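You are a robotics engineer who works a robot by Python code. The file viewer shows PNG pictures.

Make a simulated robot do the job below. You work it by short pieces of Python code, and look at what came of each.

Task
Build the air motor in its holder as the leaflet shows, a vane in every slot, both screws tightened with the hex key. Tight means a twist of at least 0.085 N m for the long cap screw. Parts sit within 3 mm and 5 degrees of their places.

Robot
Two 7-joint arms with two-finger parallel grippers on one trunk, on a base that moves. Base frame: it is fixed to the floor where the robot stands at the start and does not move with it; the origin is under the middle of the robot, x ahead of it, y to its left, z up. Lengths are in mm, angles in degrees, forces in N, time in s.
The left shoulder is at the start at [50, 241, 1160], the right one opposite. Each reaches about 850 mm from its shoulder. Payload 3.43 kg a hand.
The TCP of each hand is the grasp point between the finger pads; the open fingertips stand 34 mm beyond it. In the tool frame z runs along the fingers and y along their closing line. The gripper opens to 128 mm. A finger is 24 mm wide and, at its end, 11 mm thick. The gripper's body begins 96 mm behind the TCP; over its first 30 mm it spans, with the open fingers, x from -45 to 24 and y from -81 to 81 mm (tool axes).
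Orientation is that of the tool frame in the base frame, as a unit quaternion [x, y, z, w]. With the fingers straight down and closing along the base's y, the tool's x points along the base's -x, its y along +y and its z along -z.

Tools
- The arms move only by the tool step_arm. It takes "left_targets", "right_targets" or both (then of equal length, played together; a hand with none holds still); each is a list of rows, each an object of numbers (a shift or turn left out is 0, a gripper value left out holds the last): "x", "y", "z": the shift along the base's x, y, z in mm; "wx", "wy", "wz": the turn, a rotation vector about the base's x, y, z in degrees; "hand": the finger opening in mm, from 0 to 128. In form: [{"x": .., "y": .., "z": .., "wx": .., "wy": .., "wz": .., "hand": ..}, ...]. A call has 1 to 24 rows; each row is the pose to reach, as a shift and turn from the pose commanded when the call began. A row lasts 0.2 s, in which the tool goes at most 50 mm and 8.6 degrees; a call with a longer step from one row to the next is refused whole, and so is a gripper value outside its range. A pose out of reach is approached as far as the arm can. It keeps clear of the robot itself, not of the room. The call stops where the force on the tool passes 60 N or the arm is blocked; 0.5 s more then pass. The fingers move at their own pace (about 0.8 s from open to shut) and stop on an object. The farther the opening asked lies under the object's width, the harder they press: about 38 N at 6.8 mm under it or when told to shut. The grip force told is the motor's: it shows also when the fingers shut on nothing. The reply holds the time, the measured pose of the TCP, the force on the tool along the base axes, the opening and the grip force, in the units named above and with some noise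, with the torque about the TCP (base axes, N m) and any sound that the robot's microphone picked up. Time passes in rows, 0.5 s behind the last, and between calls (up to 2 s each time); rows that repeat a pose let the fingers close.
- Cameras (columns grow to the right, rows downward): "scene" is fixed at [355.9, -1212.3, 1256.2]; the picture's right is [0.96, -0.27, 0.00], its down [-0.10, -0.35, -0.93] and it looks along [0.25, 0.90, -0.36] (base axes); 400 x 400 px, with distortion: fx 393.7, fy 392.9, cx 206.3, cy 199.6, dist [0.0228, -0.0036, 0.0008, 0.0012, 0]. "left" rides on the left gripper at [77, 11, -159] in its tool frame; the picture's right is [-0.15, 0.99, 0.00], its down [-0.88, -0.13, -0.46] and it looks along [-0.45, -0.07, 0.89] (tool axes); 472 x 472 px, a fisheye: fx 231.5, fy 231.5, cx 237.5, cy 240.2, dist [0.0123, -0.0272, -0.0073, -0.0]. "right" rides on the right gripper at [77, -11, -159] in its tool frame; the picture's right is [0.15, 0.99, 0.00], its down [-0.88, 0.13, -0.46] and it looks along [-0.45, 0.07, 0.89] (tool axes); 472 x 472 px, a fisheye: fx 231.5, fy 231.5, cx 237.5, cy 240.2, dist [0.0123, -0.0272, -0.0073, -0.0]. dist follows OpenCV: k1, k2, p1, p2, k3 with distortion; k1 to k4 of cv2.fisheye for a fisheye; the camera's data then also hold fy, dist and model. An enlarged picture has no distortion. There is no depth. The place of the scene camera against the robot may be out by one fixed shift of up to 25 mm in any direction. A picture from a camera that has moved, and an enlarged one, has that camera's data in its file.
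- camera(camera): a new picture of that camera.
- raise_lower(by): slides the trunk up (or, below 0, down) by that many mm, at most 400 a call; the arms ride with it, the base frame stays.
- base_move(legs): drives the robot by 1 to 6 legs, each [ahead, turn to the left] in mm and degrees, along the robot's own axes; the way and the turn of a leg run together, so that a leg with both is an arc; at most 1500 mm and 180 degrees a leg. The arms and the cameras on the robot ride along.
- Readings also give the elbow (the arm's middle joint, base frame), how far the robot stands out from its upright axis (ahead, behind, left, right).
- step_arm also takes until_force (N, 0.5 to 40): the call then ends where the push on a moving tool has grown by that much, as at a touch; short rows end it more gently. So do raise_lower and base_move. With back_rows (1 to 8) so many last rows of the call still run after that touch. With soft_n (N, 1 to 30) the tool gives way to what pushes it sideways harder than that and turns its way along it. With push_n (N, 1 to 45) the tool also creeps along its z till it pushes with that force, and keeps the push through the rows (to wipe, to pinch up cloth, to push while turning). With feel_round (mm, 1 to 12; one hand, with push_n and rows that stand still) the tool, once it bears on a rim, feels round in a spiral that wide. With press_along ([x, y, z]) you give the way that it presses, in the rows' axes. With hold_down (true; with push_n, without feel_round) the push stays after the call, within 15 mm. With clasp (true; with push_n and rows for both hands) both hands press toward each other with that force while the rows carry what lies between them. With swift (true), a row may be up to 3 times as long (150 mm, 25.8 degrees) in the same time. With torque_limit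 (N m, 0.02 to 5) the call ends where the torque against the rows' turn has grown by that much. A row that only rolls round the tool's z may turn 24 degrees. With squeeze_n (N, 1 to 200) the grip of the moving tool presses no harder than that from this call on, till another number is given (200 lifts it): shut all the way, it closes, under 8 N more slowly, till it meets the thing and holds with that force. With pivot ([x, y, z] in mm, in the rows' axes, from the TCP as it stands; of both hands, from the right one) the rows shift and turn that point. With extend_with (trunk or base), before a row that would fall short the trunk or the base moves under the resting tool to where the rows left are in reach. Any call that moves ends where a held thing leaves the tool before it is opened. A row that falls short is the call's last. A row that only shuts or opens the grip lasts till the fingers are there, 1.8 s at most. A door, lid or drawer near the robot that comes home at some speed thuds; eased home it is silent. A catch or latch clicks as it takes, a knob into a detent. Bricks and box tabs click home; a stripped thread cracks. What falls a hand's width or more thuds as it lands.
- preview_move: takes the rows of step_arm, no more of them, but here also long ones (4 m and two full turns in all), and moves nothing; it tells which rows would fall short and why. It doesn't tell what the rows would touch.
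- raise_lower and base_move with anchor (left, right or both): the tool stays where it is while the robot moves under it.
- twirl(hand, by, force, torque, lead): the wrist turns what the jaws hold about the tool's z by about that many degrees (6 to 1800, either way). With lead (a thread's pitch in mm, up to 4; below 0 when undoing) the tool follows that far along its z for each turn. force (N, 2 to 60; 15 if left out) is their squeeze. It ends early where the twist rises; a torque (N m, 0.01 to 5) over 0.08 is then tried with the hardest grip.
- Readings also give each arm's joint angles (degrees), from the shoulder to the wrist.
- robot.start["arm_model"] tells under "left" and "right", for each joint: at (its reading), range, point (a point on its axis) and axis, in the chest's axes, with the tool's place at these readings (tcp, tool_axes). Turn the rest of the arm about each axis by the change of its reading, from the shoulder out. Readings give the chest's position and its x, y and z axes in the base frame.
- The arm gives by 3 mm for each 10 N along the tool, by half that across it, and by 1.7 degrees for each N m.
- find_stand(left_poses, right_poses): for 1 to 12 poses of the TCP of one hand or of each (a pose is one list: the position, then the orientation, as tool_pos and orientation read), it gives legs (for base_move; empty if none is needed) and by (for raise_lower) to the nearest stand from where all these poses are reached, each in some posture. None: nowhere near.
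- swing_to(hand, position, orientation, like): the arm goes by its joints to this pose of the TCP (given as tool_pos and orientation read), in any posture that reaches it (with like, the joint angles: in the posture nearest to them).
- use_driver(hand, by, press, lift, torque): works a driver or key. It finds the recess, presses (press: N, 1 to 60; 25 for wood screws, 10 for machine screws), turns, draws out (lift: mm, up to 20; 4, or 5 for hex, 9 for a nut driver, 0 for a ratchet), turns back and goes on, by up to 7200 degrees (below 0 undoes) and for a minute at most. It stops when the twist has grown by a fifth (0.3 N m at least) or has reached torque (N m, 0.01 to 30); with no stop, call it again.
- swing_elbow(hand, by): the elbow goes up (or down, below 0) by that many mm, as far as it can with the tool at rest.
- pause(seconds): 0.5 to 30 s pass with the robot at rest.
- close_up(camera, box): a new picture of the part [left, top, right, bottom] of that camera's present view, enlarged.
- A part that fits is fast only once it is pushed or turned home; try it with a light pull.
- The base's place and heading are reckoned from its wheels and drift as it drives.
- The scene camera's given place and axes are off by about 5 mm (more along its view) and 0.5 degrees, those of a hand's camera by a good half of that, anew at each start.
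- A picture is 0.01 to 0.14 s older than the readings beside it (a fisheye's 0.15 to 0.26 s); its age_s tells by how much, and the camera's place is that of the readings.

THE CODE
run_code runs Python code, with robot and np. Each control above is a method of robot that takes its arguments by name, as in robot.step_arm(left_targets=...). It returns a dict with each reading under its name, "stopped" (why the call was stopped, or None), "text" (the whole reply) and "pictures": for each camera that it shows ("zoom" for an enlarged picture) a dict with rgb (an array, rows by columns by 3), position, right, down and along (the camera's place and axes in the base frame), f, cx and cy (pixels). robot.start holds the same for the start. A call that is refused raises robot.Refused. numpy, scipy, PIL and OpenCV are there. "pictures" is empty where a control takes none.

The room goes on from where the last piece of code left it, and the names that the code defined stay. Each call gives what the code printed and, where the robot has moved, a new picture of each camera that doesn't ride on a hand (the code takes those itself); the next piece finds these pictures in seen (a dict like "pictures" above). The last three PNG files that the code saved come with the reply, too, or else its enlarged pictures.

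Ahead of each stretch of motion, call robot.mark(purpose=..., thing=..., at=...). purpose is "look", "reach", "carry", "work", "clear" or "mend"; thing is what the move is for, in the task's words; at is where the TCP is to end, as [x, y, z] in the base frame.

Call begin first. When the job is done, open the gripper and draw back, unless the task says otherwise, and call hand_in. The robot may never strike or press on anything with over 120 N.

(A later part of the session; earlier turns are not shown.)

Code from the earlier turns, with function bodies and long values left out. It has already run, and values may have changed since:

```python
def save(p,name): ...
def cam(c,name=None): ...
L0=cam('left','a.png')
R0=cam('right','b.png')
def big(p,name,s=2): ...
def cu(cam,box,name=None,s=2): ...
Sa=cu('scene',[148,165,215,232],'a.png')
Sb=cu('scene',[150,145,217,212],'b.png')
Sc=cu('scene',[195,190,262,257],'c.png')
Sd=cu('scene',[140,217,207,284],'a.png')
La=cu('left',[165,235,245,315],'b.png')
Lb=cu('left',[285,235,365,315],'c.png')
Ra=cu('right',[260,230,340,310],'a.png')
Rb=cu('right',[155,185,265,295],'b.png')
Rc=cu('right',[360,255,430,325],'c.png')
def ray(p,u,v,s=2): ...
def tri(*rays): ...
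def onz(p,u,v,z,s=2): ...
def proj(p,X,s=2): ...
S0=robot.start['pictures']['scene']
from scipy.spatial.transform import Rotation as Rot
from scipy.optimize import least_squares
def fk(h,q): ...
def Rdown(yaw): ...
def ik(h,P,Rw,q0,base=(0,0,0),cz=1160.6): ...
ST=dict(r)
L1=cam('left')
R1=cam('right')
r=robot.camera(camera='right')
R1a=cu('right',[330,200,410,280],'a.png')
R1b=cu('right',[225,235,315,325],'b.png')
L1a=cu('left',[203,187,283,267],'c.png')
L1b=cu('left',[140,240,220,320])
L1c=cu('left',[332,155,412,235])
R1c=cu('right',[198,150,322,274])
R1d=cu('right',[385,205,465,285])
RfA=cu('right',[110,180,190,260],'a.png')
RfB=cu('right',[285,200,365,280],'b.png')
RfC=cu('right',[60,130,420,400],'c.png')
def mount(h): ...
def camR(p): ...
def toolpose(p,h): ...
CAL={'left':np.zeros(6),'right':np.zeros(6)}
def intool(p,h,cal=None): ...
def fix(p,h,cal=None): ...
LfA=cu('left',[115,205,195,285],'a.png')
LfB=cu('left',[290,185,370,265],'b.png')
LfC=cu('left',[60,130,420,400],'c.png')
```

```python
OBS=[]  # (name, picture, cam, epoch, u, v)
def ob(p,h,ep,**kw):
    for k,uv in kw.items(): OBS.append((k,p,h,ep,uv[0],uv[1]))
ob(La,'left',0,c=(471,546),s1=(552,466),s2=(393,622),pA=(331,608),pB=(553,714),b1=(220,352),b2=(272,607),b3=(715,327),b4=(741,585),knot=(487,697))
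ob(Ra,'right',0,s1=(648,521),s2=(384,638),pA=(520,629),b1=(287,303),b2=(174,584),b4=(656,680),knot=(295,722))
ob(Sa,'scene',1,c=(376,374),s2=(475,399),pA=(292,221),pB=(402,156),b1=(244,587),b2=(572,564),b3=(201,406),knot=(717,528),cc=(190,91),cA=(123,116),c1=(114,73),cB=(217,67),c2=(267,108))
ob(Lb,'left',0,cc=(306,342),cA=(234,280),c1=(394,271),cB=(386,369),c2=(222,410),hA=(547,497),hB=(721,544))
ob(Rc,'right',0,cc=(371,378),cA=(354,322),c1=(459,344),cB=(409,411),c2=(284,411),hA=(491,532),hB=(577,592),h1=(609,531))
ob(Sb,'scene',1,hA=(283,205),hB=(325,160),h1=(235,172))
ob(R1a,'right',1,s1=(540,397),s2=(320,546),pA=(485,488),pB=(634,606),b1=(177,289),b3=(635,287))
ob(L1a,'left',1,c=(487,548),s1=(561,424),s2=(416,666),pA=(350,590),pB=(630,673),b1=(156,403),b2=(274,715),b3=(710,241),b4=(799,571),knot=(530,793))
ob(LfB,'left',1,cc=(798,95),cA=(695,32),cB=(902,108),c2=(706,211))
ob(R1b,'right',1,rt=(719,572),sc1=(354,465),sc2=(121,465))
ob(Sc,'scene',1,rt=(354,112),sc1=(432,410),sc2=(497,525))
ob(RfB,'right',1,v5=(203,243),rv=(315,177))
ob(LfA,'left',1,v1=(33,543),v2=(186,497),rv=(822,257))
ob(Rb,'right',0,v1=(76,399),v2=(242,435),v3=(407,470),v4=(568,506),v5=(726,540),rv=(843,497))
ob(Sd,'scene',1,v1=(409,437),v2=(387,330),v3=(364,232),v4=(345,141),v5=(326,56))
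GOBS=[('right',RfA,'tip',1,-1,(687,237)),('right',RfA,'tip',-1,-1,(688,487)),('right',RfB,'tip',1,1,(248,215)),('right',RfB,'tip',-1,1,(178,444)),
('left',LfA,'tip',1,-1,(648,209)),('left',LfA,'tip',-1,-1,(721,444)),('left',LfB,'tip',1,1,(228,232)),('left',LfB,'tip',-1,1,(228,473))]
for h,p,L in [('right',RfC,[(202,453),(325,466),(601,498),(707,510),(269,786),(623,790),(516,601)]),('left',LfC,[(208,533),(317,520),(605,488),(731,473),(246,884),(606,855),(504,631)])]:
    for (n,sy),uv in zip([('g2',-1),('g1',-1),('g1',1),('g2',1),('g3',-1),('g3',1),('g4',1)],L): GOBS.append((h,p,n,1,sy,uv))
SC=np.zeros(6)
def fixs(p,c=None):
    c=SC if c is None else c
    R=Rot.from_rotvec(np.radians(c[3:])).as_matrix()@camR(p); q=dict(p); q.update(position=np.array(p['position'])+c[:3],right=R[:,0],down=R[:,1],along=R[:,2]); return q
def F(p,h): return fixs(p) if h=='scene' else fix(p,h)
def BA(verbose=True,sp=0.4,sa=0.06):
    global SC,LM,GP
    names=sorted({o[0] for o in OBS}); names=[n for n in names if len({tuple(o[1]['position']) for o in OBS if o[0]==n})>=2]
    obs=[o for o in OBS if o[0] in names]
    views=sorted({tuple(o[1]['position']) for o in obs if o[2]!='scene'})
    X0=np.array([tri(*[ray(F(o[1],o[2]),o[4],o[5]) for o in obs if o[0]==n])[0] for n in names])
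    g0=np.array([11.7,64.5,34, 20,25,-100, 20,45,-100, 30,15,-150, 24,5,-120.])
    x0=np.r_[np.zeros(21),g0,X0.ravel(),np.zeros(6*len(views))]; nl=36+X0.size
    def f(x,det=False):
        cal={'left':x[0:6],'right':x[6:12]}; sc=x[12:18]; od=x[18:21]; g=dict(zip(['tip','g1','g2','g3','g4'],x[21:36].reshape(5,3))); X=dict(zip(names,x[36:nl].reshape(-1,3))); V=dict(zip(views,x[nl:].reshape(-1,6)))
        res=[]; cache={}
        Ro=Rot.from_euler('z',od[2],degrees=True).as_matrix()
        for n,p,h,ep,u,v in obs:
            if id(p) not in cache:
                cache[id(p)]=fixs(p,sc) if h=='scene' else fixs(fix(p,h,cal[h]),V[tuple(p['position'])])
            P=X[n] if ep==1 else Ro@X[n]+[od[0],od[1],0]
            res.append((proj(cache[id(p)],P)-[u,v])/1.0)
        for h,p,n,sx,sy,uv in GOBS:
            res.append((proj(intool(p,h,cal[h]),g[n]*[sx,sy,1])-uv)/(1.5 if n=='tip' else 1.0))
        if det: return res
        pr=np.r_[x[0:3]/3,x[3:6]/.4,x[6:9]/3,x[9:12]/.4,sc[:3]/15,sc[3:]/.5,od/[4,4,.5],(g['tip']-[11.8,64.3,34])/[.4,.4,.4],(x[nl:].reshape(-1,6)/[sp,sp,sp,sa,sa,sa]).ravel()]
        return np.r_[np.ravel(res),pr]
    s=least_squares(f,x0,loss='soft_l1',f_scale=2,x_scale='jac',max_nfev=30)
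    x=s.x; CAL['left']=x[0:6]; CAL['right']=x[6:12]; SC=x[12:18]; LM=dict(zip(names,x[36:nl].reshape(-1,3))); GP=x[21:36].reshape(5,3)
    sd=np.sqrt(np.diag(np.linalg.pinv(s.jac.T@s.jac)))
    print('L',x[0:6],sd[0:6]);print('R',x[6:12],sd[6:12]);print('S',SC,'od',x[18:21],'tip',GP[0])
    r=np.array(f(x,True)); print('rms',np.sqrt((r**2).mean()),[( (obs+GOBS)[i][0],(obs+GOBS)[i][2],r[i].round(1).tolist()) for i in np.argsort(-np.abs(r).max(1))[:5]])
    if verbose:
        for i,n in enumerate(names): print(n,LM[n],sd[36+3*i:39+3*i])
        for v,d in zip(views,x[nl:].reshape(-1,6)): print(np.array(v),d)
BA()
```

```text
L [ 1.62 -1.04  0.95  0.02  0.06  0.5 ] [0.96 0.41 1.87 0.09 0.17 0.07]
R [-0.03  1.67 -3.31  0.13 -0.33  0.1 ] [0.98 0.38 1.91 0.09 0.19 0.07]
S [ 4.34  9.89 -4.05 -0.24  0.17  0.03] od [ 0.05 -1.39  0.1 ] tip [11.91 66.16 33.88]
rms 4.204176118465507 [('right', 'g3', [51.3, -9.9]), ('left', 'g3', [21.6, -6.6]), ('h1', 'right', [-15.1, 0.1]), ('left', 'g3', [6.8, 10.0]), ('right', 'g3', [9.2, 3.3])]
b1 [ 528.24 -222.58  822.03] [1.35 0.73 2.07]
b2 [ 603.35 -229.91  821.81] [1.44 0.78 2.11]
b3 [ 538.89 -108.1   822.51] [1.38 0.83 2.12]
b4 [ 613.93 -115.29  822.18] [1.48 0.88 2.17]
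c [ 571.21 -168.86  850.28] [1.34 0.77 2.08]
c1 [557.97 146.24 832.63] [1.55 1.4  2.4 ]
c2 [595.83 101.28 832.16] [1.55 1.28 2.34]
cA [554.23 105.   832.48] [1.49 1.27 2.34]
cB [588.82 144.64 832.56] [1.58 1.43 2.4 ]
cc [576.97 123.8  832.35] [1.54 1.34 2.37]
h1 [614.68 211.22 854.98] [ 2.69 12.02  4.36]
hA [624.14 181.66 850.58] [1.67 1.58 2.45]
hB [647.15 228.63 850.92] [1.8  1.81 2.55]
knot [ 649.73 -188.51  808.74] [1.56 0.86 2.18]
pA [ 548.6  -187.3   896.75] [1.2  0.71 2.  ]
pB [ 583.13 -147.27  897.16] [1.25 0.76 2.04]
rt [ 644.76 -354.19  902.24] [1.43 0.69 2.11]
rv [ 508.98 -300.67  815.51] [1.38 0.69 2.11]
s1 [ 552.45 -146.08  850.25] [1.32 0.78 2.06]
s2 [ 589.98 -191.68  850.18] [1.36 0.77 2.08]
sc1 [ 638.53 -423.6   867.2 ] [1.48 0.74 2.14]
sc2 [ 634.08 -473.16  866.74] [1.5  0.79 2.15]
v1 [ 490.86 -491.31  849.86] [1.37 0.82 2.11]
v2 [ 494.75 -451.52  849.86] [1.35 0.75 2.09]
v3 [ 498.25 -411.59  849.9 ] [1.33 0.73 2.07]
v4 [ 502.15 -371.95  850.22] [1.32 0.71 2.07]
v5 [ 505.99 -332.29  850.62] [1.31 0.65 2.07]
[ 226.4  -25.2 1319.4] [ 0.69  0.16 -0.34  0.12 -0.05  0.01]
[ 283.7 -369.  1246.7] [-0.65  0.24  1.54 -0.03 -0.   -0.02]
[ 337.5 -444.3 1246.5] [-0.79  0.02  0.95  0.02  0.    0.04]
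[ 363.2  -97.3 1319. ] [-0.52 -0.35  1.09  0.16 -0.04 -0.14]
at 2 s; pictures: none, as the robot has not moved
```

```python
GOBS=[g for g in GOBS if g[2]!='g3']
BA()
CMD={h:[toolpose(p,h)[0],Rot.from_matrix(toolpose(p,h)[1])] for h,p in [('left',L1),('right',R1)]}
def mkrows(h,wps,v=45,w=8.0,start=None):
    # wps: list of (pos, Rot or None, hand or None[, nrows]); straight pieces from the commanded pose
    P0,R0_=CMD[h] if start is None else start; P,R=P0,R0_; rows=[]
    for wp in wps:
        Pn=P if wp[0] is None else np.array(wp[0],float); Rn=R if wp[1] is None else wp[1]; hand=wp[2] if len(wp)>2 else None
        dr=(Rn*R.inv()).as_rotvec()
        n=max(1,int(np.ceil(max(np.linalg.norm(Pn-P)/v,np.degrees(np.linalg.norm(dr))/w)-1e-6)))
        if len(wp)>3: n=max(n,wp[3])
        for i in range(1,n+1):
            p=P+(Pn-P)*i/n-P0; rv=np.degrees((Rot.from_rotvec(dr*i/n)*R*R0_.inv()).as_rotvec())
            row=dict(zip(['x','y','z','wx','wy','wz'],map(float,np.r_[p,rv])))
            if hand is not None: row['hand']=float(hand)
            rows.append(row)
        P,R=Pn,Rn
    return rows,[P,R]
rows,_=mkrows('right',[((644.8,-354.2,985),Rdown(-50),50)])
print(len(rows),robot.preview_move(right_targets=rows)['text'])
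rows,_=mkrows('right',[((644.8,-354.2,985),Rdown(-50),50),((571,-169,985),Rdown(-50),50),((571,-169,920),Rdown(-50),50)])
print(len(rows),robot.preview_move(right_targets=rows)['text'])
p=fix(R1b,'right')
for uv in [(675,447),(771,471),(610,511),(661,573),(763,546),(696,514)]: print(onz(p,*uv,882))
ps=fixs(Sc)
def on_vertical(p,u,v,XY):
    o,d=ray(p,u,v); n=np.r_[(np.array(XY[:2])-o[:2]),0]; n/=np.linalg.norm(n); t=((np.r_[XY[:2],0]-o)@n)/(d@n); return o+t*d
for uv in [(354,112),(353,205),(266,205),(440,205),(330,150),(378,150),(351,381)]: print(on_vertical(ps,*uv,LM['rt']))
```

```text
code15:52: RuntimeWarning: invalid value encountered in sqrt
  sd=np.sqrt(np.diag(np.linalg.pinv(s.jac.T@s.jac)))
L [ 2.06 -2.12  0.26 -0.2   0.03  0.39] [0.94 0.3  1.91 0.07 0.16 0.06]
R [-0.06  1.03 -3.71  0.01 -0.29  0.05] [0.94 0.32 1.94 0.07 0.17 0.06]
S [ 5.33 14.91 -6.4  -0.27  0.17  0.  ] od [-0.28 -1.22  0.1 ] tip [11.94 66.33 33.86]
rms 0.6493137858210336 [('v1', 'left', [0.7, -2.0]), ('knot', 'scene', [-1.8, 0.6]), ('v5', 'scene', [1.7, -0.8]), ('knot', 'right', [-1.3, 1.7]), ('pA', 'left', [-0.2, 1.6])]
b1 [ 528.67 -223.01  821.27] [1.25 0.67 2.03]
b2 [ 603.77 -230.23  821.08] [1.33 0.72 2.07]
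b3 [ 539.41 -108.32  821.43] [1.28 0.76 2.08]
b4 [ 614.66 -115.42  820.99] [1.37 0.81 2.12]
c [ 571.76 -169.24  849.3 ] [1.25 0.72 2.04]
c1 [559.   147.43 830.54] [1.47 1.28 2.28]
c2 [596.82 102.17 830.29] [1.47 1.17 2.24]
cA [555.09 105.87 830.57] [1.41 1.15 2.23]
cB [589.89 145.88 830.5 ] [1.5  1.3  2.29]
cc [577.96 124.85 830.36] [1.46 1.22 2.26]
h1 [618.44 224.28 848.72] [1.63 1.76 2.39]
hA [625.37 183.19 848.46] [1.58 1.44 2.32]
hB [648.56 230.61 848.65] [1.69 1.64 2.38]
knot [ 650.34 -188.69  807.84] [1.43 0.79 2.13]
pA [ 549.1  -187.8   895.89] [1.12 0.67 1.97]
pB [ 583.75 -147.66  896.13] [1.17 0.72 2.01]
rt [ 644.44 -355.08  901.79] [1.31 0.67 2.06]
rv [ 509.39 -301.19  814.69] [1.26 0.64 2.06]
s1 [ 552.93 -146.42  849.35] [1.23 0.72 2.03]
s2 [ 590.49 -192.05  849.29] [1.26 0.71 2.04]
sc1 [ 638.01 -424.43  867.14] [1.36 0.71 2.08]
sc2 [ 633.45 -473.89  866.82] [1.37 0.76 2.08]
v1 [ 491.3  -491.45  849.8 ] [1.25 0.79 2.03]
v2 [ 495.2  -451.8   849.68] [1.23 0.74 2.02]
v3 [ 498.71 -412.02  849.68] [1.22 0.71 2.02]
v4 [ 502.65 -372.42  849.87] [1.21 0.69 2.02]
v5 [ 506.44 -332.9   850.36] [1.2  0.62 2.02]
[ 226.4  -25.2 1319.4] [ 0.25 -0.06 -0.29 -0.01  0.    0.02]
[ 283.7 -369.  1246.7] [-0.19  0.2   0.49 -0.13 -0.01  0.  ]
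[ 337.5 -444.3 1246.5] [-0.38 -0.31  0.03 -0.05  0.03 -0.04]
[ 363.2  -97.3 1319. ] [-0.42 -0.71  0.5   0.06 -0.02 -0.19]
7 right hand would fall short: row 7 (row 7: joint 1, 2 at its end (1 is at the shoulder); short by 24.0 mm and 3.0 degrees; another posture of the arm reaches the last pose; with extend_with the robot looks for a place from which the rows are in reach)
14 right hand would fall short: row 7, 8, 9, 10, 11, 12, 13, 14 (row 7: joint 1, 2 at its end (1 is at the shoulder); short by 24.0 mm and 3.0 degrees; another posture of the arm reaches the last pose; with extend_with the robot looks for a place from which the rows are in reach)
[ 628.55 -358.97  882.  ]
[ 636.57 -339.25  882.  ]
[ 643.81 -372.11  882.  ]
[ 661.38 -361.36  882.  ]
[ 656.14 -340.21  882.  ]
[ 646.3  -354.34  882.  ]
[ 644.59 -355.13  901.97]
[ 644.69 -355.17  881.51]
[ 627.81 -349.49  881.17]
[ 661.55 -360.83  881.84]
[ 640.08 -353.61  893.56]
[ 649.34 -356.73  893.74]
[ 644.88 -355.23  841.9 ]
at 2 s; pictures: scene
```

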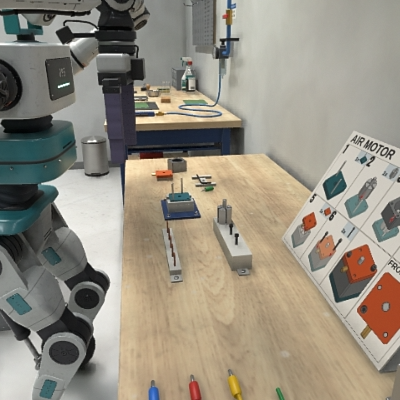

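```python
B=(149.0,-17.5,-13.75)
for seed in [[90,60,-100,100,-90,80,-100],[90,60,-100,100,90,-80,50],[80,50,-70,100,-90,90,-100],[60,70,-60,100,-70,90,-100]]:
    for P,yaw in [((644,-355,990),-50),((571,-169,925),-68),((500,-412,875),-95),((571,-169,935),-184),((571,-169,935),-4)]:
        q,e=ik('right',P,Rdown(yaw),np.array(seed,float),B); print(seed,P,yaw,q,e,(Rot.from_euler('z',B[2],degrees=True).apply(fk('right',q)[2][3])+[B[0],B[1],1160]).round())
rows,_=mkrows('left',[((641,206,990),Rdown(10),90)])
print(len(rows),robot.preview_move(left_targets=rows)['text'])
big(L1c,'a.png'); big(R1d,'b.png')
```

```text
[90, 60, -100, 100, -90, 80, -100] (644, -355, 990) -50 [ 100.   32.  -94.   72.  -82.   93. -104.] 0.0 [ 367. -471. 1206.]
[90, 60, -100, 100, -90, 80, -100] (571, -169, 925) -68 [ 95.  20. -96.  95. -86.  85. -51.] 0.0 [ 408. -419. 1184.]
[90, 60, -100, 100, -90, 80, -100] (500, -412, 875) -95 [  91.   61. -100.  108.  -93.   81.  -52.] 0.0 [ 241. -557. 1160.]
[90, 60, -100, 100, -90, 80, -100] (571, -169, 935) -184 [ 101.   20. -101.   95.  -81.   82.   64.] 0.0 [ 404. -418. 1213.]
[90, 60, -100, 100, -90, 80, -100] (571, -169, 935) -4 [  95.   20.  -95.   95.  -85.   87. -115.] 0.0 [ 408. -419. 1184.]
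[90, 60, -100, 100, 90, -80, 50] (644, -355, 990) -50 [100.  32. -95.  72.  98. -93.  76.] 0.0 [ 367. -471. 1206.]
[90, 60, -100, 100, 90, -80, 50] (571, -169, 925) -68 [ 96.  20. -97.  95.  95. -84. 129.] 0.0 [ 408. -419. 1189.]
[90, 60, -100, 100, 90, -80, 50] (500, -412, 875) -95 [  90.   61. -100.  108.   87.  -81.  128.] 0.0 [ 241. -557. 1157.]
[90, 60, -100, 100, 90, -80, 50] (571, -169, 935) -184 [ 122.   10. -147.   80.  164.  -55.  172.] 161.8 [ 392. -369. 1309.]
[90, 60, -100, 100, 90, -80, 50] (571, -169, 935) -4 [ 96.  20. -95.  95.  95. -86.  65.] 0.0 [ 408. -419. 1190.]
[80, 50, -70, 100, -90, 90, -100] (644, -355, 990) -50 [  89.   31.  -77.   72.  -95.  102. -103.] 0.0 [ 374. -468. 1160.]
[80, 50, -70, 100, -90, 90, -100] (571, -169, 925) -68 [ 82.  20. -80.  95. -97.  98. -52.] 0.0 [ 407. -419. 1122.]
[80, 50, -70, 100, -90, 90, -100] (500, -412, 875) -95 [ 71.  61. -76. 108. -99.  91. -53.] 0.0 [ 233. -556. 1110.]
[80, 50, -70, 100, -90, 90, -100] (571, -169, 935) -184 [  78.   19.  -73.   95. -101.  104.   64.] 0.0 [ 406. -414. 1104.]
[80, 50, -70, 100, -90, 90, -100] (571, -169, 935) -4 [  84.   20.  -81.   95.  -95.   98. -115.] 0.0 [ 408. -419. 1132.]
[60, 70, -60, 100, -70, 90, -100] (644, -355, 990) -50 [  88.   31.  -75.   72.  -96.  103. -103.] 0.0 [ 374. -468. 1156.]
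[60, 70, -60, 100, -70, 90, -100] (571, -169, 925) -68 [ 79.  19. -77.  95. -99. 100. -52.] 0.0 [ 407. -414. 1107.]
[60, 70, -60, 100, -70, 90, -100] (500, -412, 875) -95 [  64.   59.  -67.  108. -102.   95.  -54.] 0.0 [ 236. -551. 1090.]
[60, 70, -60, 100, -70, 90, -100] (571, -169, 935) -184 [  75.   18.  -70.   95. -103.  106.   63.] 0.0 [ 406. -409. 1089.]
[60, 70, -60, 100, -70, 90, -100] (571, -169, 935) -4 [  82.   20.  -78.   95.  -97.  100. -115.] 0.0 [ 407. -419. 1123.]
10 every row is in reach
at 2 s; pictures: scene, a.png, b.png
```

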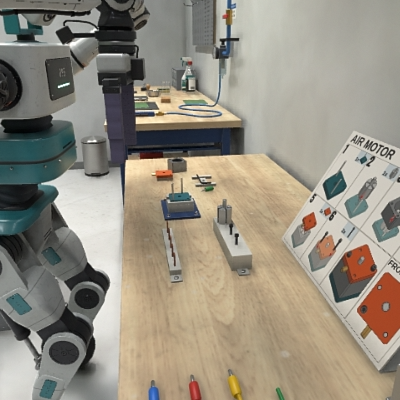

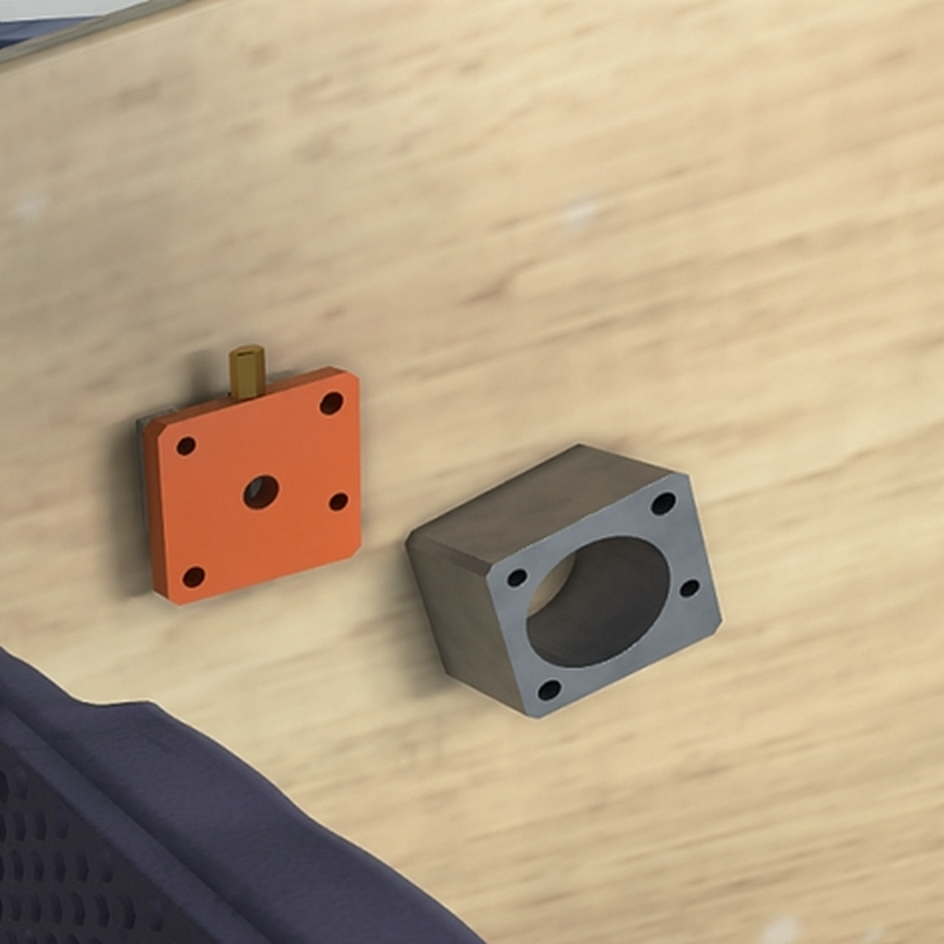

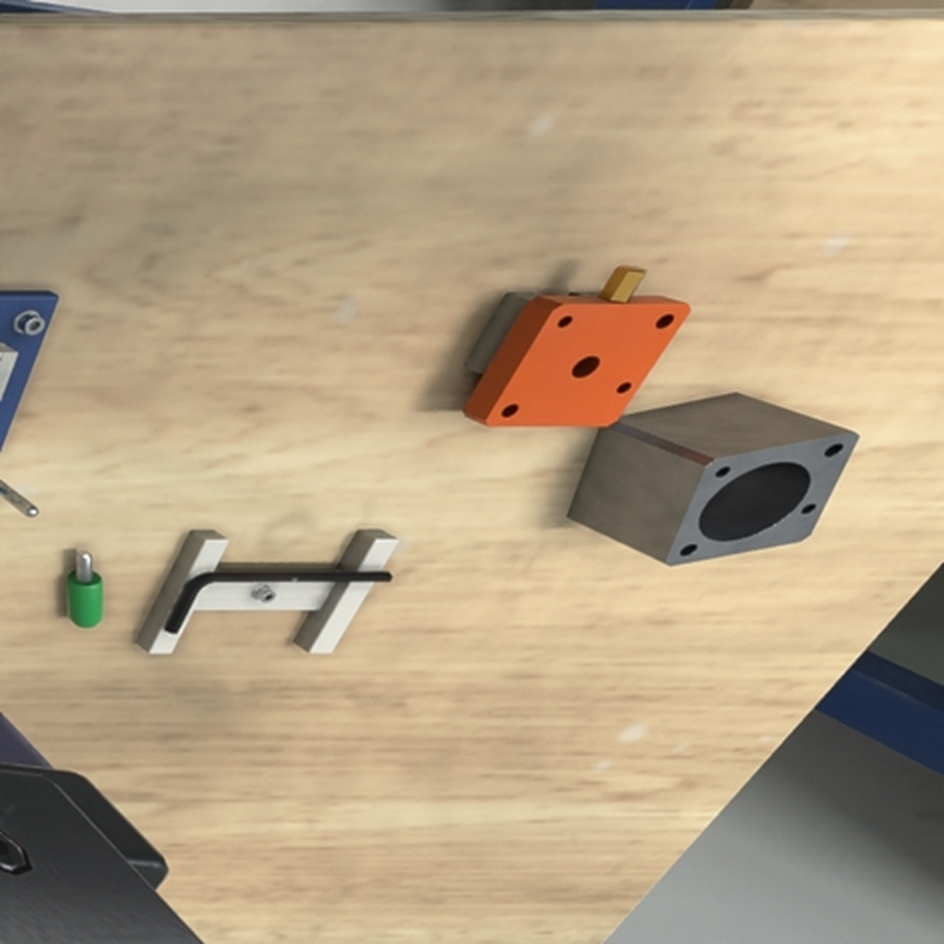

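```python
ob(L1c,'left',1,cc=(260,492),cA=(186,446),c1=(331,403),cB=(339,501),c2=(193,577),hA=(516,578),h1=(663,503),hB=(689,588),h2=(549,690))
ob(R1d,'right',1,cc=(585,367),cA=(565,321),c1=(665,321),cB=(623,387),c2=(509,411),hA=(722,471),h1=(834,450),hB=(808,509),h2=(688,549))
print('leaflet',onz(fixs(S0),282,238,808,1),onz(fixs(S0),380,372,808,1))
q0=np.array(ST['right_joint angles']); q1,e=ik('right',(644.4,-355,990),Rdown(-50),np.array([95,32,-88,72,-85,95,-104.]),B)
for t in np.linspace(0,1,11):
    p,R,pts=fk('right',q0+(q1-q0)*t); Rb_=Rot.from_euler('z',B[2],degrees=True)
    print(round(t,1),(Rb_.apply(p)+[B[0],B[1],1160]).round(),Rb_.apply(R[:,2]),(Rb_.apply(pts[3])+[B[0],B[1],1160]).round())
```

```text
leaflet [ 774.91 -414.52  808.  ] [ 722.21 -842.7   808.  ]
0.0 [ 415. -451. 1087.] [ 0. -0. -1.] [ 126. -536. 1309.]
0.1 [ 408. -496. 1078.] [ 0.08  0.09 -0.99] [  93. -550. 1270.]
0.2 [ 406. -524. 1054.] [ 0.14  0.19 -0.97] [  77. -561. 1225.]
0.3 [ 415. -534. 1022.] [ 0.18  0.3  -0.94] [  81. -568. 1178.]
0.4 [ 437. -524.  988.] [ 0.19  0.39 -0.9 ] [ 103. -571. 1136.]
0.5 [ 470. -499.  961.] [ 0.16  0.46 -0.87] [ 139. -569. 1106.]
0.6 [ 508. -464.  943.] [ 0.11  0.49 -0.87] [ 187. -563. 1090.]
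0.7 [ 546. -425.  936.] [ 0.05  0.47 -0.88] [ 240. -550. 1091.]
0.8 [ 581. -390.  940.] [-0.01  0.38 -0.93] [ 291. -530. 1110.]
0.9 [ 613. -365.  955.] [-0.03  0.22 -0.98] [ 336. -504. 1144.]
1.0 [ 643. -355.  983.] [-0.01  0.   -1.  ] [ 369. -471. 1189.]
at 2 s; pictures: none, as the robot has not moved
```

```python
def show(r,hs=('left','right')):
    for h in hs:
        if h+'_tool_pos' in r:
            e=(Rot.from_quat(r[h+'_orientation'])*Rot.from_quat([0,1,0,0]).inv()).as_euler('zyx',degrees=True)
            print(h,r[h+'_tool_pos'],'yaw,ry,rx',e.round(1),'F',r[h+'_ft_force'],'T',r[h+'_ft_torque'],'w',r[h+'_grip_width'],'g',r[h+'_grasp_force'],'q',np.round(r[h+'_joint angles']))
    extra=[l for l in r['text'].split('\n') if not l.startswith(('left_','right_','chest axes','stands','trunk travel'))]
    print(extra,r['stopped'])
def go(h,wps,v=45,w=8.0,quiet=False,**kw):
    global ST
    rows,end=mkrows(h,wps,v,w)
    r=robot.step_arm(**{h+'_targets':rows},**kw); ST.update(r); CMD[h]=end
    if r['stopped']: CMD[h]=[np.array(r[h+'_tool_pos'],float),Rot.from_quat(r[h+'_orientation'])]
    if not quiet: show(r,(h,))
    return r
robot.mark(purpose="reach",thing="housing",at=[641,206,950])
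r=go('left',[((641,206,950),Rdown(9.3),85)])
robot.mark(purpose="reach",thing="rotor",at=[644.4,-355,1020])
r=robot.swing_to(hand='right',position=[644.4,-355,1020],orientation=Rdown(-50).as_quat().tolist(),like=q1.tolist()); show(r)
CMD['right']=[np.array([644.4,-355,1020]),Rdown(-50)]
L2=cam('left'); R2=cam('right'); big(L2,'a.png'); big(R2,'b.png')
print(toolpose(L2,'left')[0],toolpose(R2,'right')[0])
```

```text
left [642.2, 207.4, 950.7] yaw,ry,rx [9.1 0.  0.1] F [0.5, 0.5, -0.4] T [0.0, 0.0, 0.0] w 85.7 g 0.2 q [ 100.   67.  -97.  109.  -86.   91. -116.]
['time_s: 4.7', "left joints allow a turn about the tool's z of: [50.0, -280.0]", 'robot x, y, heading: [151.1, -19.3, -13.7]', 'chest position: [149.4, -16.9, 1160.4]'] None
Traceback (most recent call last):
  File "code19", line 18, in <module>
    r=robot.swing_to(hand='right',position=[644.4,-355,1020],orientation=Rdown(-50).as_quat().tolist(),like=q1.tolist()); show(r)
Refused: it found no way there; nothing moved
at 5 s; pictures: scene
```

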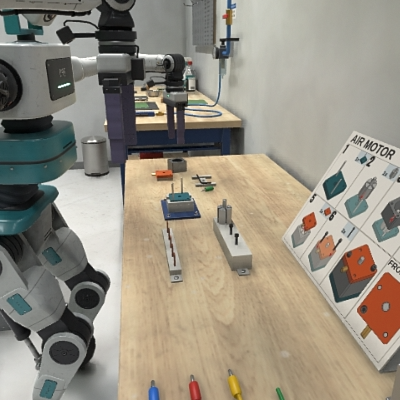

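```python
def pathinfo(q0,q1,h='right'):
    P=np.array([Rb_.apply(fk(h,q0+(q1-q0)*t)[0])+[B[0],B[1],1160] for t in np.linspace(0,1,21)])
    d=P[-1]-P[0]; d/=np.linalg.norm(d); dev=np.linalg.norm(np.cross(P-P[0],d),axis=1).max()
    return round(min(P[0,2],P[-1,2])-P[:,2].min()),round(dev),P[P[:,2].argmin()].round()
for P in [(644.4,-355,990),(644.4,-355,1020),(600,-380,1020),(560,-400,1020)]:
    for seed in [[40,30,-20,72,-110,110,-104],[70,32,-55,72,-100,105,-104],[95,32,-88,72,-85,95,-104],[120,32,-120,72,-65,80,-104],[135,32,-140,72,-55,70,-104]]:
        q,e=ik('right',P,Rdown(-50),np.array(seed,float),B); print(P,q,e,pathinfo(q0,q))
```

```text
(644.4, -355, 990) [  77.   26.  -53.   72. -113.  115. -107.] 0.0 (54, 153, array([ 532., -484.,  936.]))
(644.4, -355, 990) [  80.   28.  -60.   72. -107.  111. -105.] 0.0 (51, 147, array([ 534., -473.,  935.]))
(644.4, -355, 990) [  96.   32.  -89.   72.  -86.   96. -103.] 0.0 (47, 123, array([ 546., -425.,  936.]))
(644.4, -355, 990) [ 114.   28. -120.   72.  -64.   80. -108.] 0.0 (51, 100, array([ 561., -349.,  937.]))
(644.4, -355, 990) [ 122.   23. -136.   72.  -51.   73. -112.] 0.0 (59, 116, array([ 571., -292.,  931.]))
(644.4, -355, 1020) [  83.   27.  -57.   71. -107.  115. -106.] 0.0 (66, 143, array([ 537., -476.,  959.]))
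(644.4, -355, 1020) [  84.   27.  -59.   71. -106.  114. -105.] 0.0 (67, 142, array([ 539., -472.,  958.]))
(644.4, -355, 1020) [  99.   31.  -88.   71.  -85.   99. -104.] 0.0 (60, 121, array([ 531., -443.,  955.]))
(644.4, -355, 1020) [ 117.   28. -119.   71.  -62.   84. -108.] 0.0 (64, 98, array([ 545., -371.,  958.]))
(644.4, -355, 1020) [ 124.   22. -135.   71.  -49.   76. -113.] 0.0 (65, 113, array([ 573., -287.,  950.]))
(600, -380, 1020) [  81.   37.  -59.   83. -101.  115. -102.] 0.0 (46, 123, array([ 499., -478.,  967.]))
(600, -380, 1020) [  81.   37.  -59.   83. -101.  115. -102.] 0.0 (46, 123, array([ 499., -478.,  967.]))
(600, -380, 1020) [  99.   41.  -87.   83.  -84.  100. -101.] 0.0 (45, 105, array([ 515., -438.,  971.]))
(600, -380, 1020) [ 121.   37. -121.   83.  -64.   83. -106.] 0.0 (49, 85, array([ 534., -365.,  971.]))
(600, -380, 1020) [ 130.   31. -138.   83.  -52.   74. -112.] 0.0 (53, 107, array([ 547., -306.,  964.]))
(560, -400, 1020) [  80.   45.  -58.   92.  -97.  115. -100.] 0.0 (36, 109, array([ 473., -482.,  983.]))
(560, -400, 1020) [  80.   45.  -58.   92.  -97.  115. -100.] 0.0 (36, 109, array([ 473., -482.,  983.]))
(560, -400, 1020) [ 100.   49.  -86.   92.  -83.  101. -100.] 0.0 (38, 93, array([ 488., -448.,  987.]))
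(560, -400, 1020) [ 125.   45. -123.   92.  -66.   83. -105.] 0.0 (40, 78, array([ 509., -381.,  980.]))
(560, -400, 1020) [ 136.   37. -141.   92.  -54.   73. -111.] 0.0 (45, 101, array([ 527., -314.,  977.]))
at 5 s; pictures: none, as the robot has not moved
```

```python
P=[585,-388,1010]
q1,e=ik('right',P,Rdown(-50),np.array([95,32,-88,72,-85,95,-104.]),B); print(q1,pathinfo(q0,q1))
robot.mark(purpose="reach",thing="rotor",at=P)
r=robot.swing_to(hand='right',position=P,orientation=Rdown(-50).as_quat().tolist(),like=q1.tolist()); show(r); ST.update(r)
CMD['right']=[np.array(P,float),Rdown(-50)]
L2=cam('left'); R2=cam('right'); big(L2,'a.png'); big(R2,'b.png')
print(toolpose(L2,'left')[0],toolpose(R2,'right')[0])
```

```text
[  99.   45.  -87.   87.  -84.   99. -101.] (39, 101, array([ 504., -444.,  975.]))
left [642.2, 207.4, 951.0] yaw,ry,rx [ 9.1  0.  -0. ] F [-1.0, 0.1, 0.7] T [0.0, 0.01, -0.03] w 85.7 g 0.0 q [ 101.   67.  -99.  109.  -85.   90. -116.]
right [585.1, -387.5, 1010.0] yaw,ry,rx [-49.8   0.2  -0.1] F [0.1, 0.3, -0.1] T [0.01, 0.0, 0.02] w 127.8 g 0.0 q [  98.   44.  -86.   87.  -85.  100. -101.]
['time_s: 8.9', 'robot x, y, heading: [151.1, -19.3, -13.7]', 'chest position: [149.5, -17.4, 1159.0]'] None
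[641.99 206.78 948.54] [ 584.52 -390.02 1009.52]
at 9 s; pictures: scene, a.png, b.png
```

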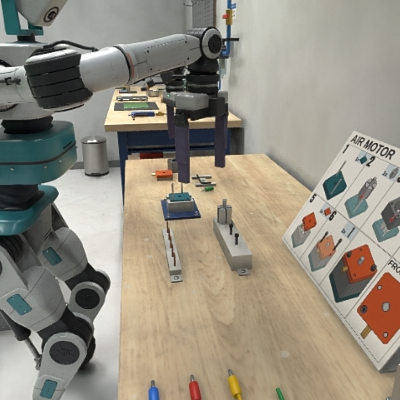

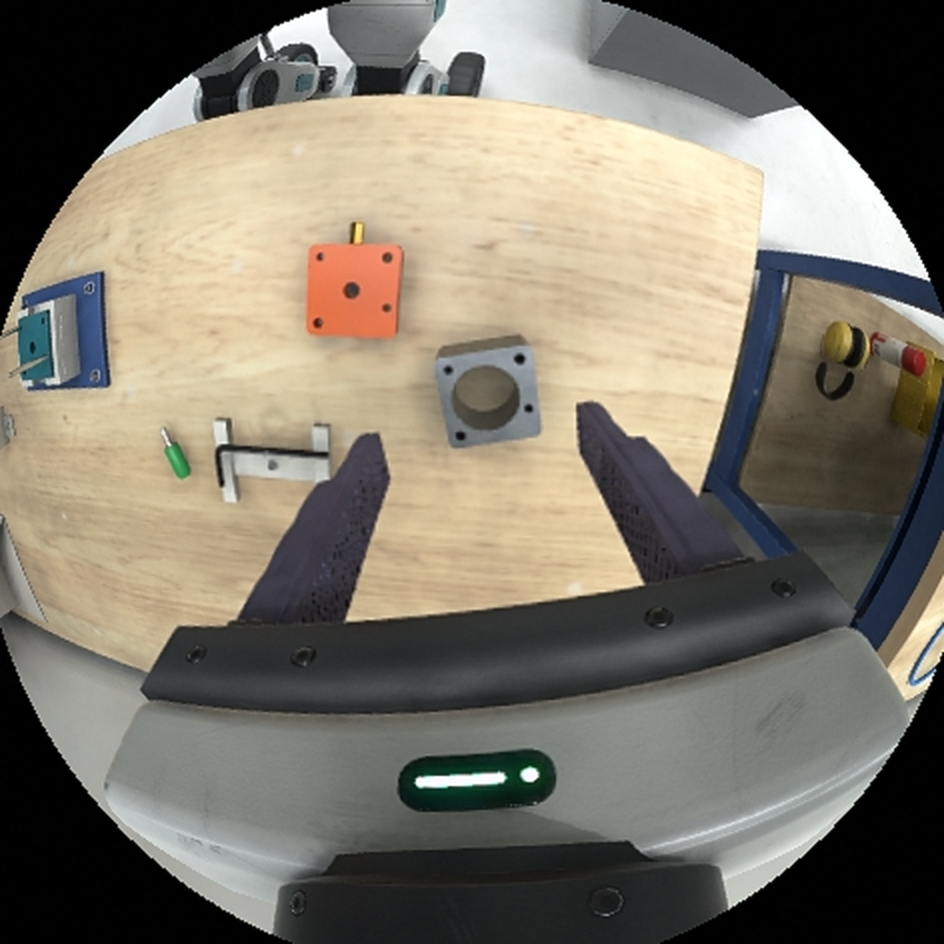

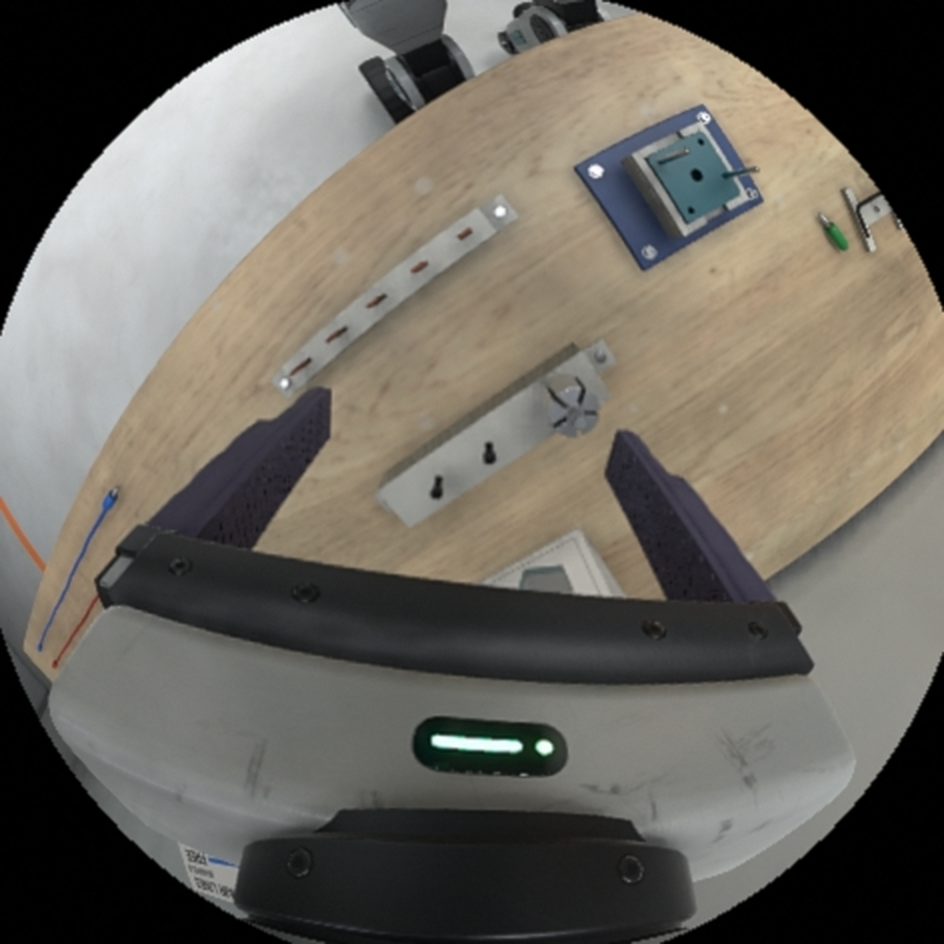

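```python
def reading(r,h): return (np.array(r[h+'_tool_pos'],float),Rot.from_quat(r[h+'_orientation']).as_matrix())
def zoom(h,X,size=None,name=None,s=2):
    if h=='scene':
        size=size or 67; u,v=proj(fixs(S0),X,1); N=400
    else:
        size=size or 80; u,v=proj(fix(cam(h),h),X,1); N=472
    l=int(round(np.clip(u-size/2,0,N-size))); t=int(round(np.clip(v-size/2,0,N-size)))
    p=cu(h,[l,t,l+size,t+size],name,s)
    if h!='scene': p['tool']=reading(ST,h)
    p['h']=h
    return p
for p in (La,Lb,L0): p['tool']=reading(robot.start,'left')
for p in (Ra,Rb,Rc,R0): p['tool']=reading(robot.start,'right')
for p in (L1,L1a,L1b,L1c,LfA,LfB,LfC): p['tool']=(np.array([435.1,-124.9,1160.4]),Rot.from_quat([0.118,0.993,-0.001,0]).as_matrix())
for p in (R1,R1a,R1b,R1c,R1d,RfA,RfB,RfC): p['tool']=(np.array([415.3,-451.7,1085.8]),Rot.from_quat([0.12,0.993,0,0]).as_matrix())
R2a=zoom('right',LM['c'],110,'a.png')
R2b=zoom('right',[640,-410,875],110,'b.png')
R2c=zoom('right',LM['v3'],125,'c.png')
```

```text
at 9 s; pictures: a.png, b.png, c.png
```

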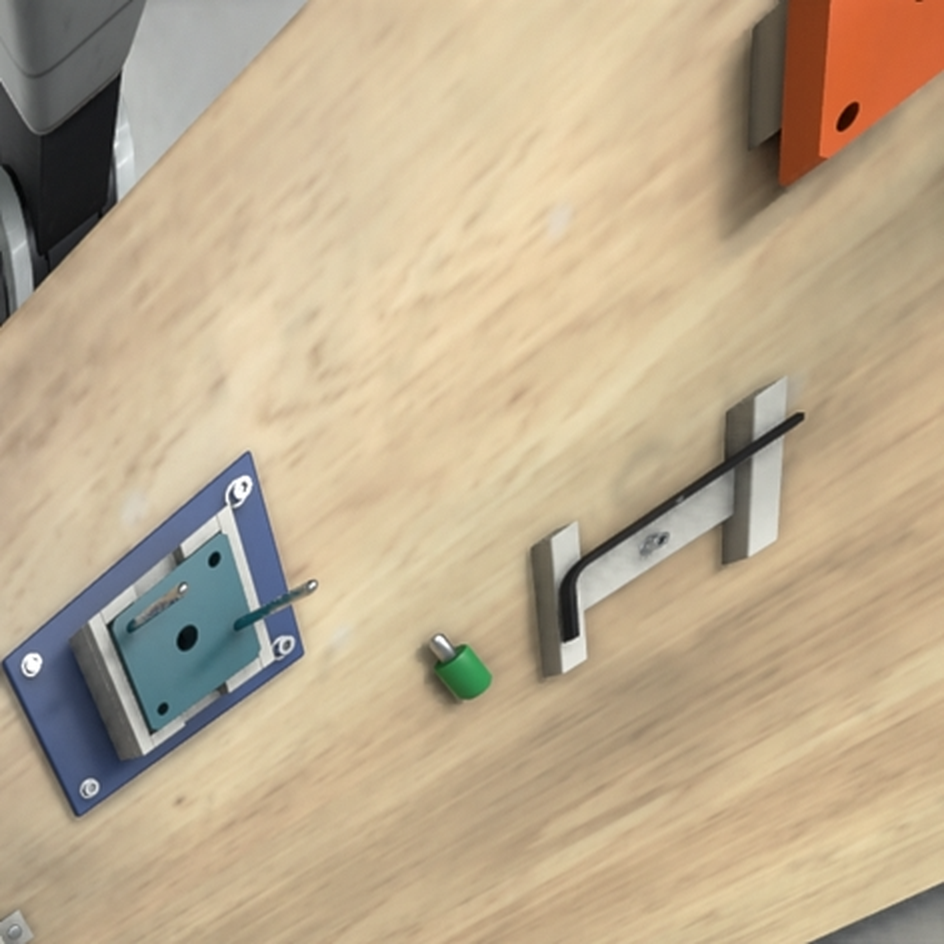

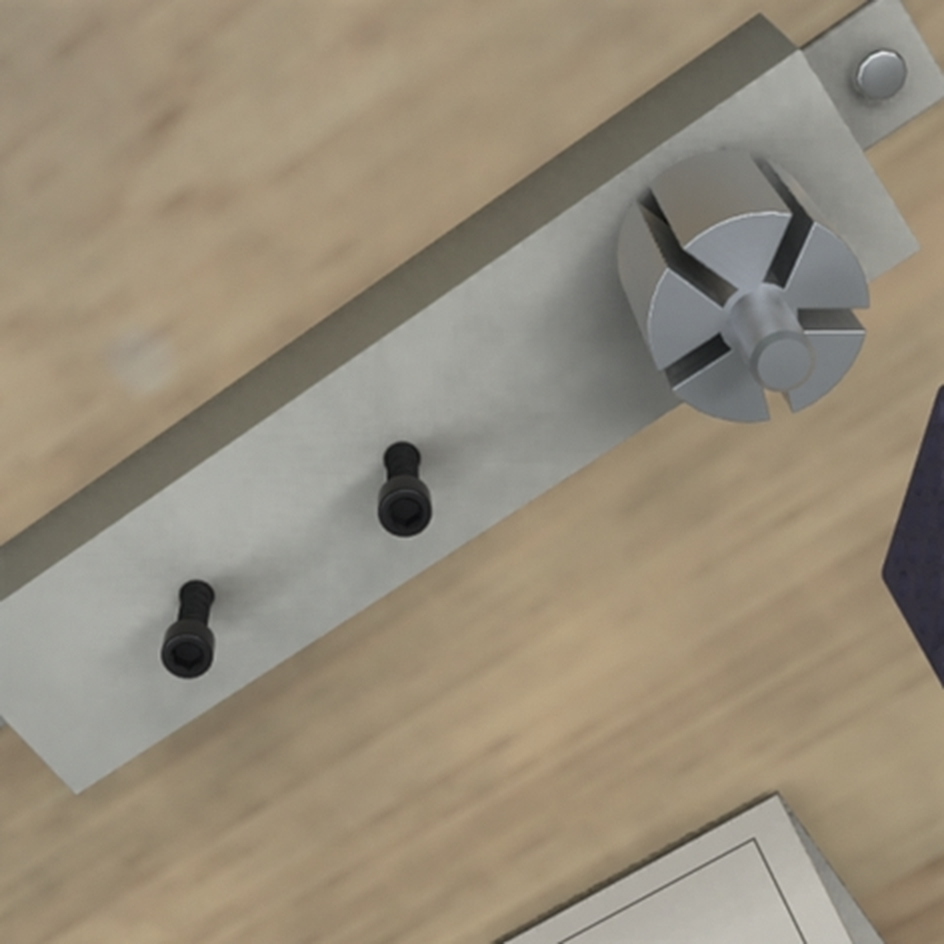

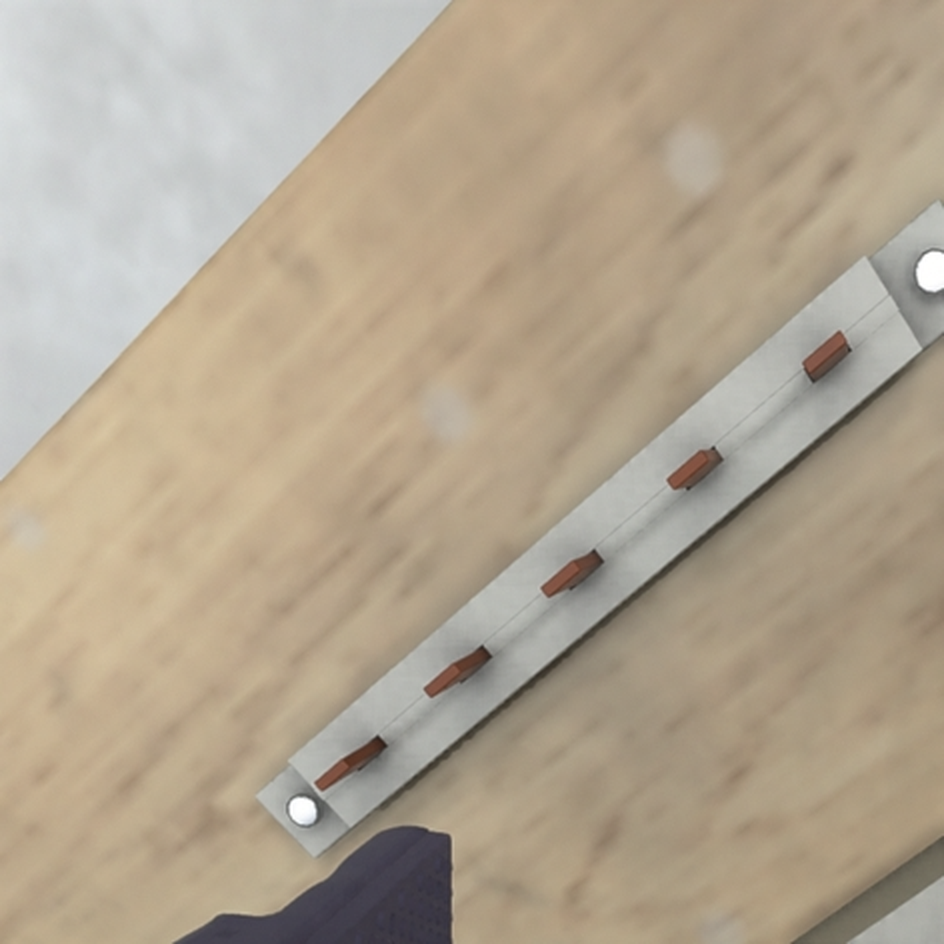

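```python
L2a=zoom('left',[642,206,848],80,'a.png')
L2b=zoom('left',LM['cc'],80,'b.png')
L2c=zoom('left',[700,70,818],80,'c.png')
```

```text
at 9 s; pictures: a.png, b.png, c.png
```

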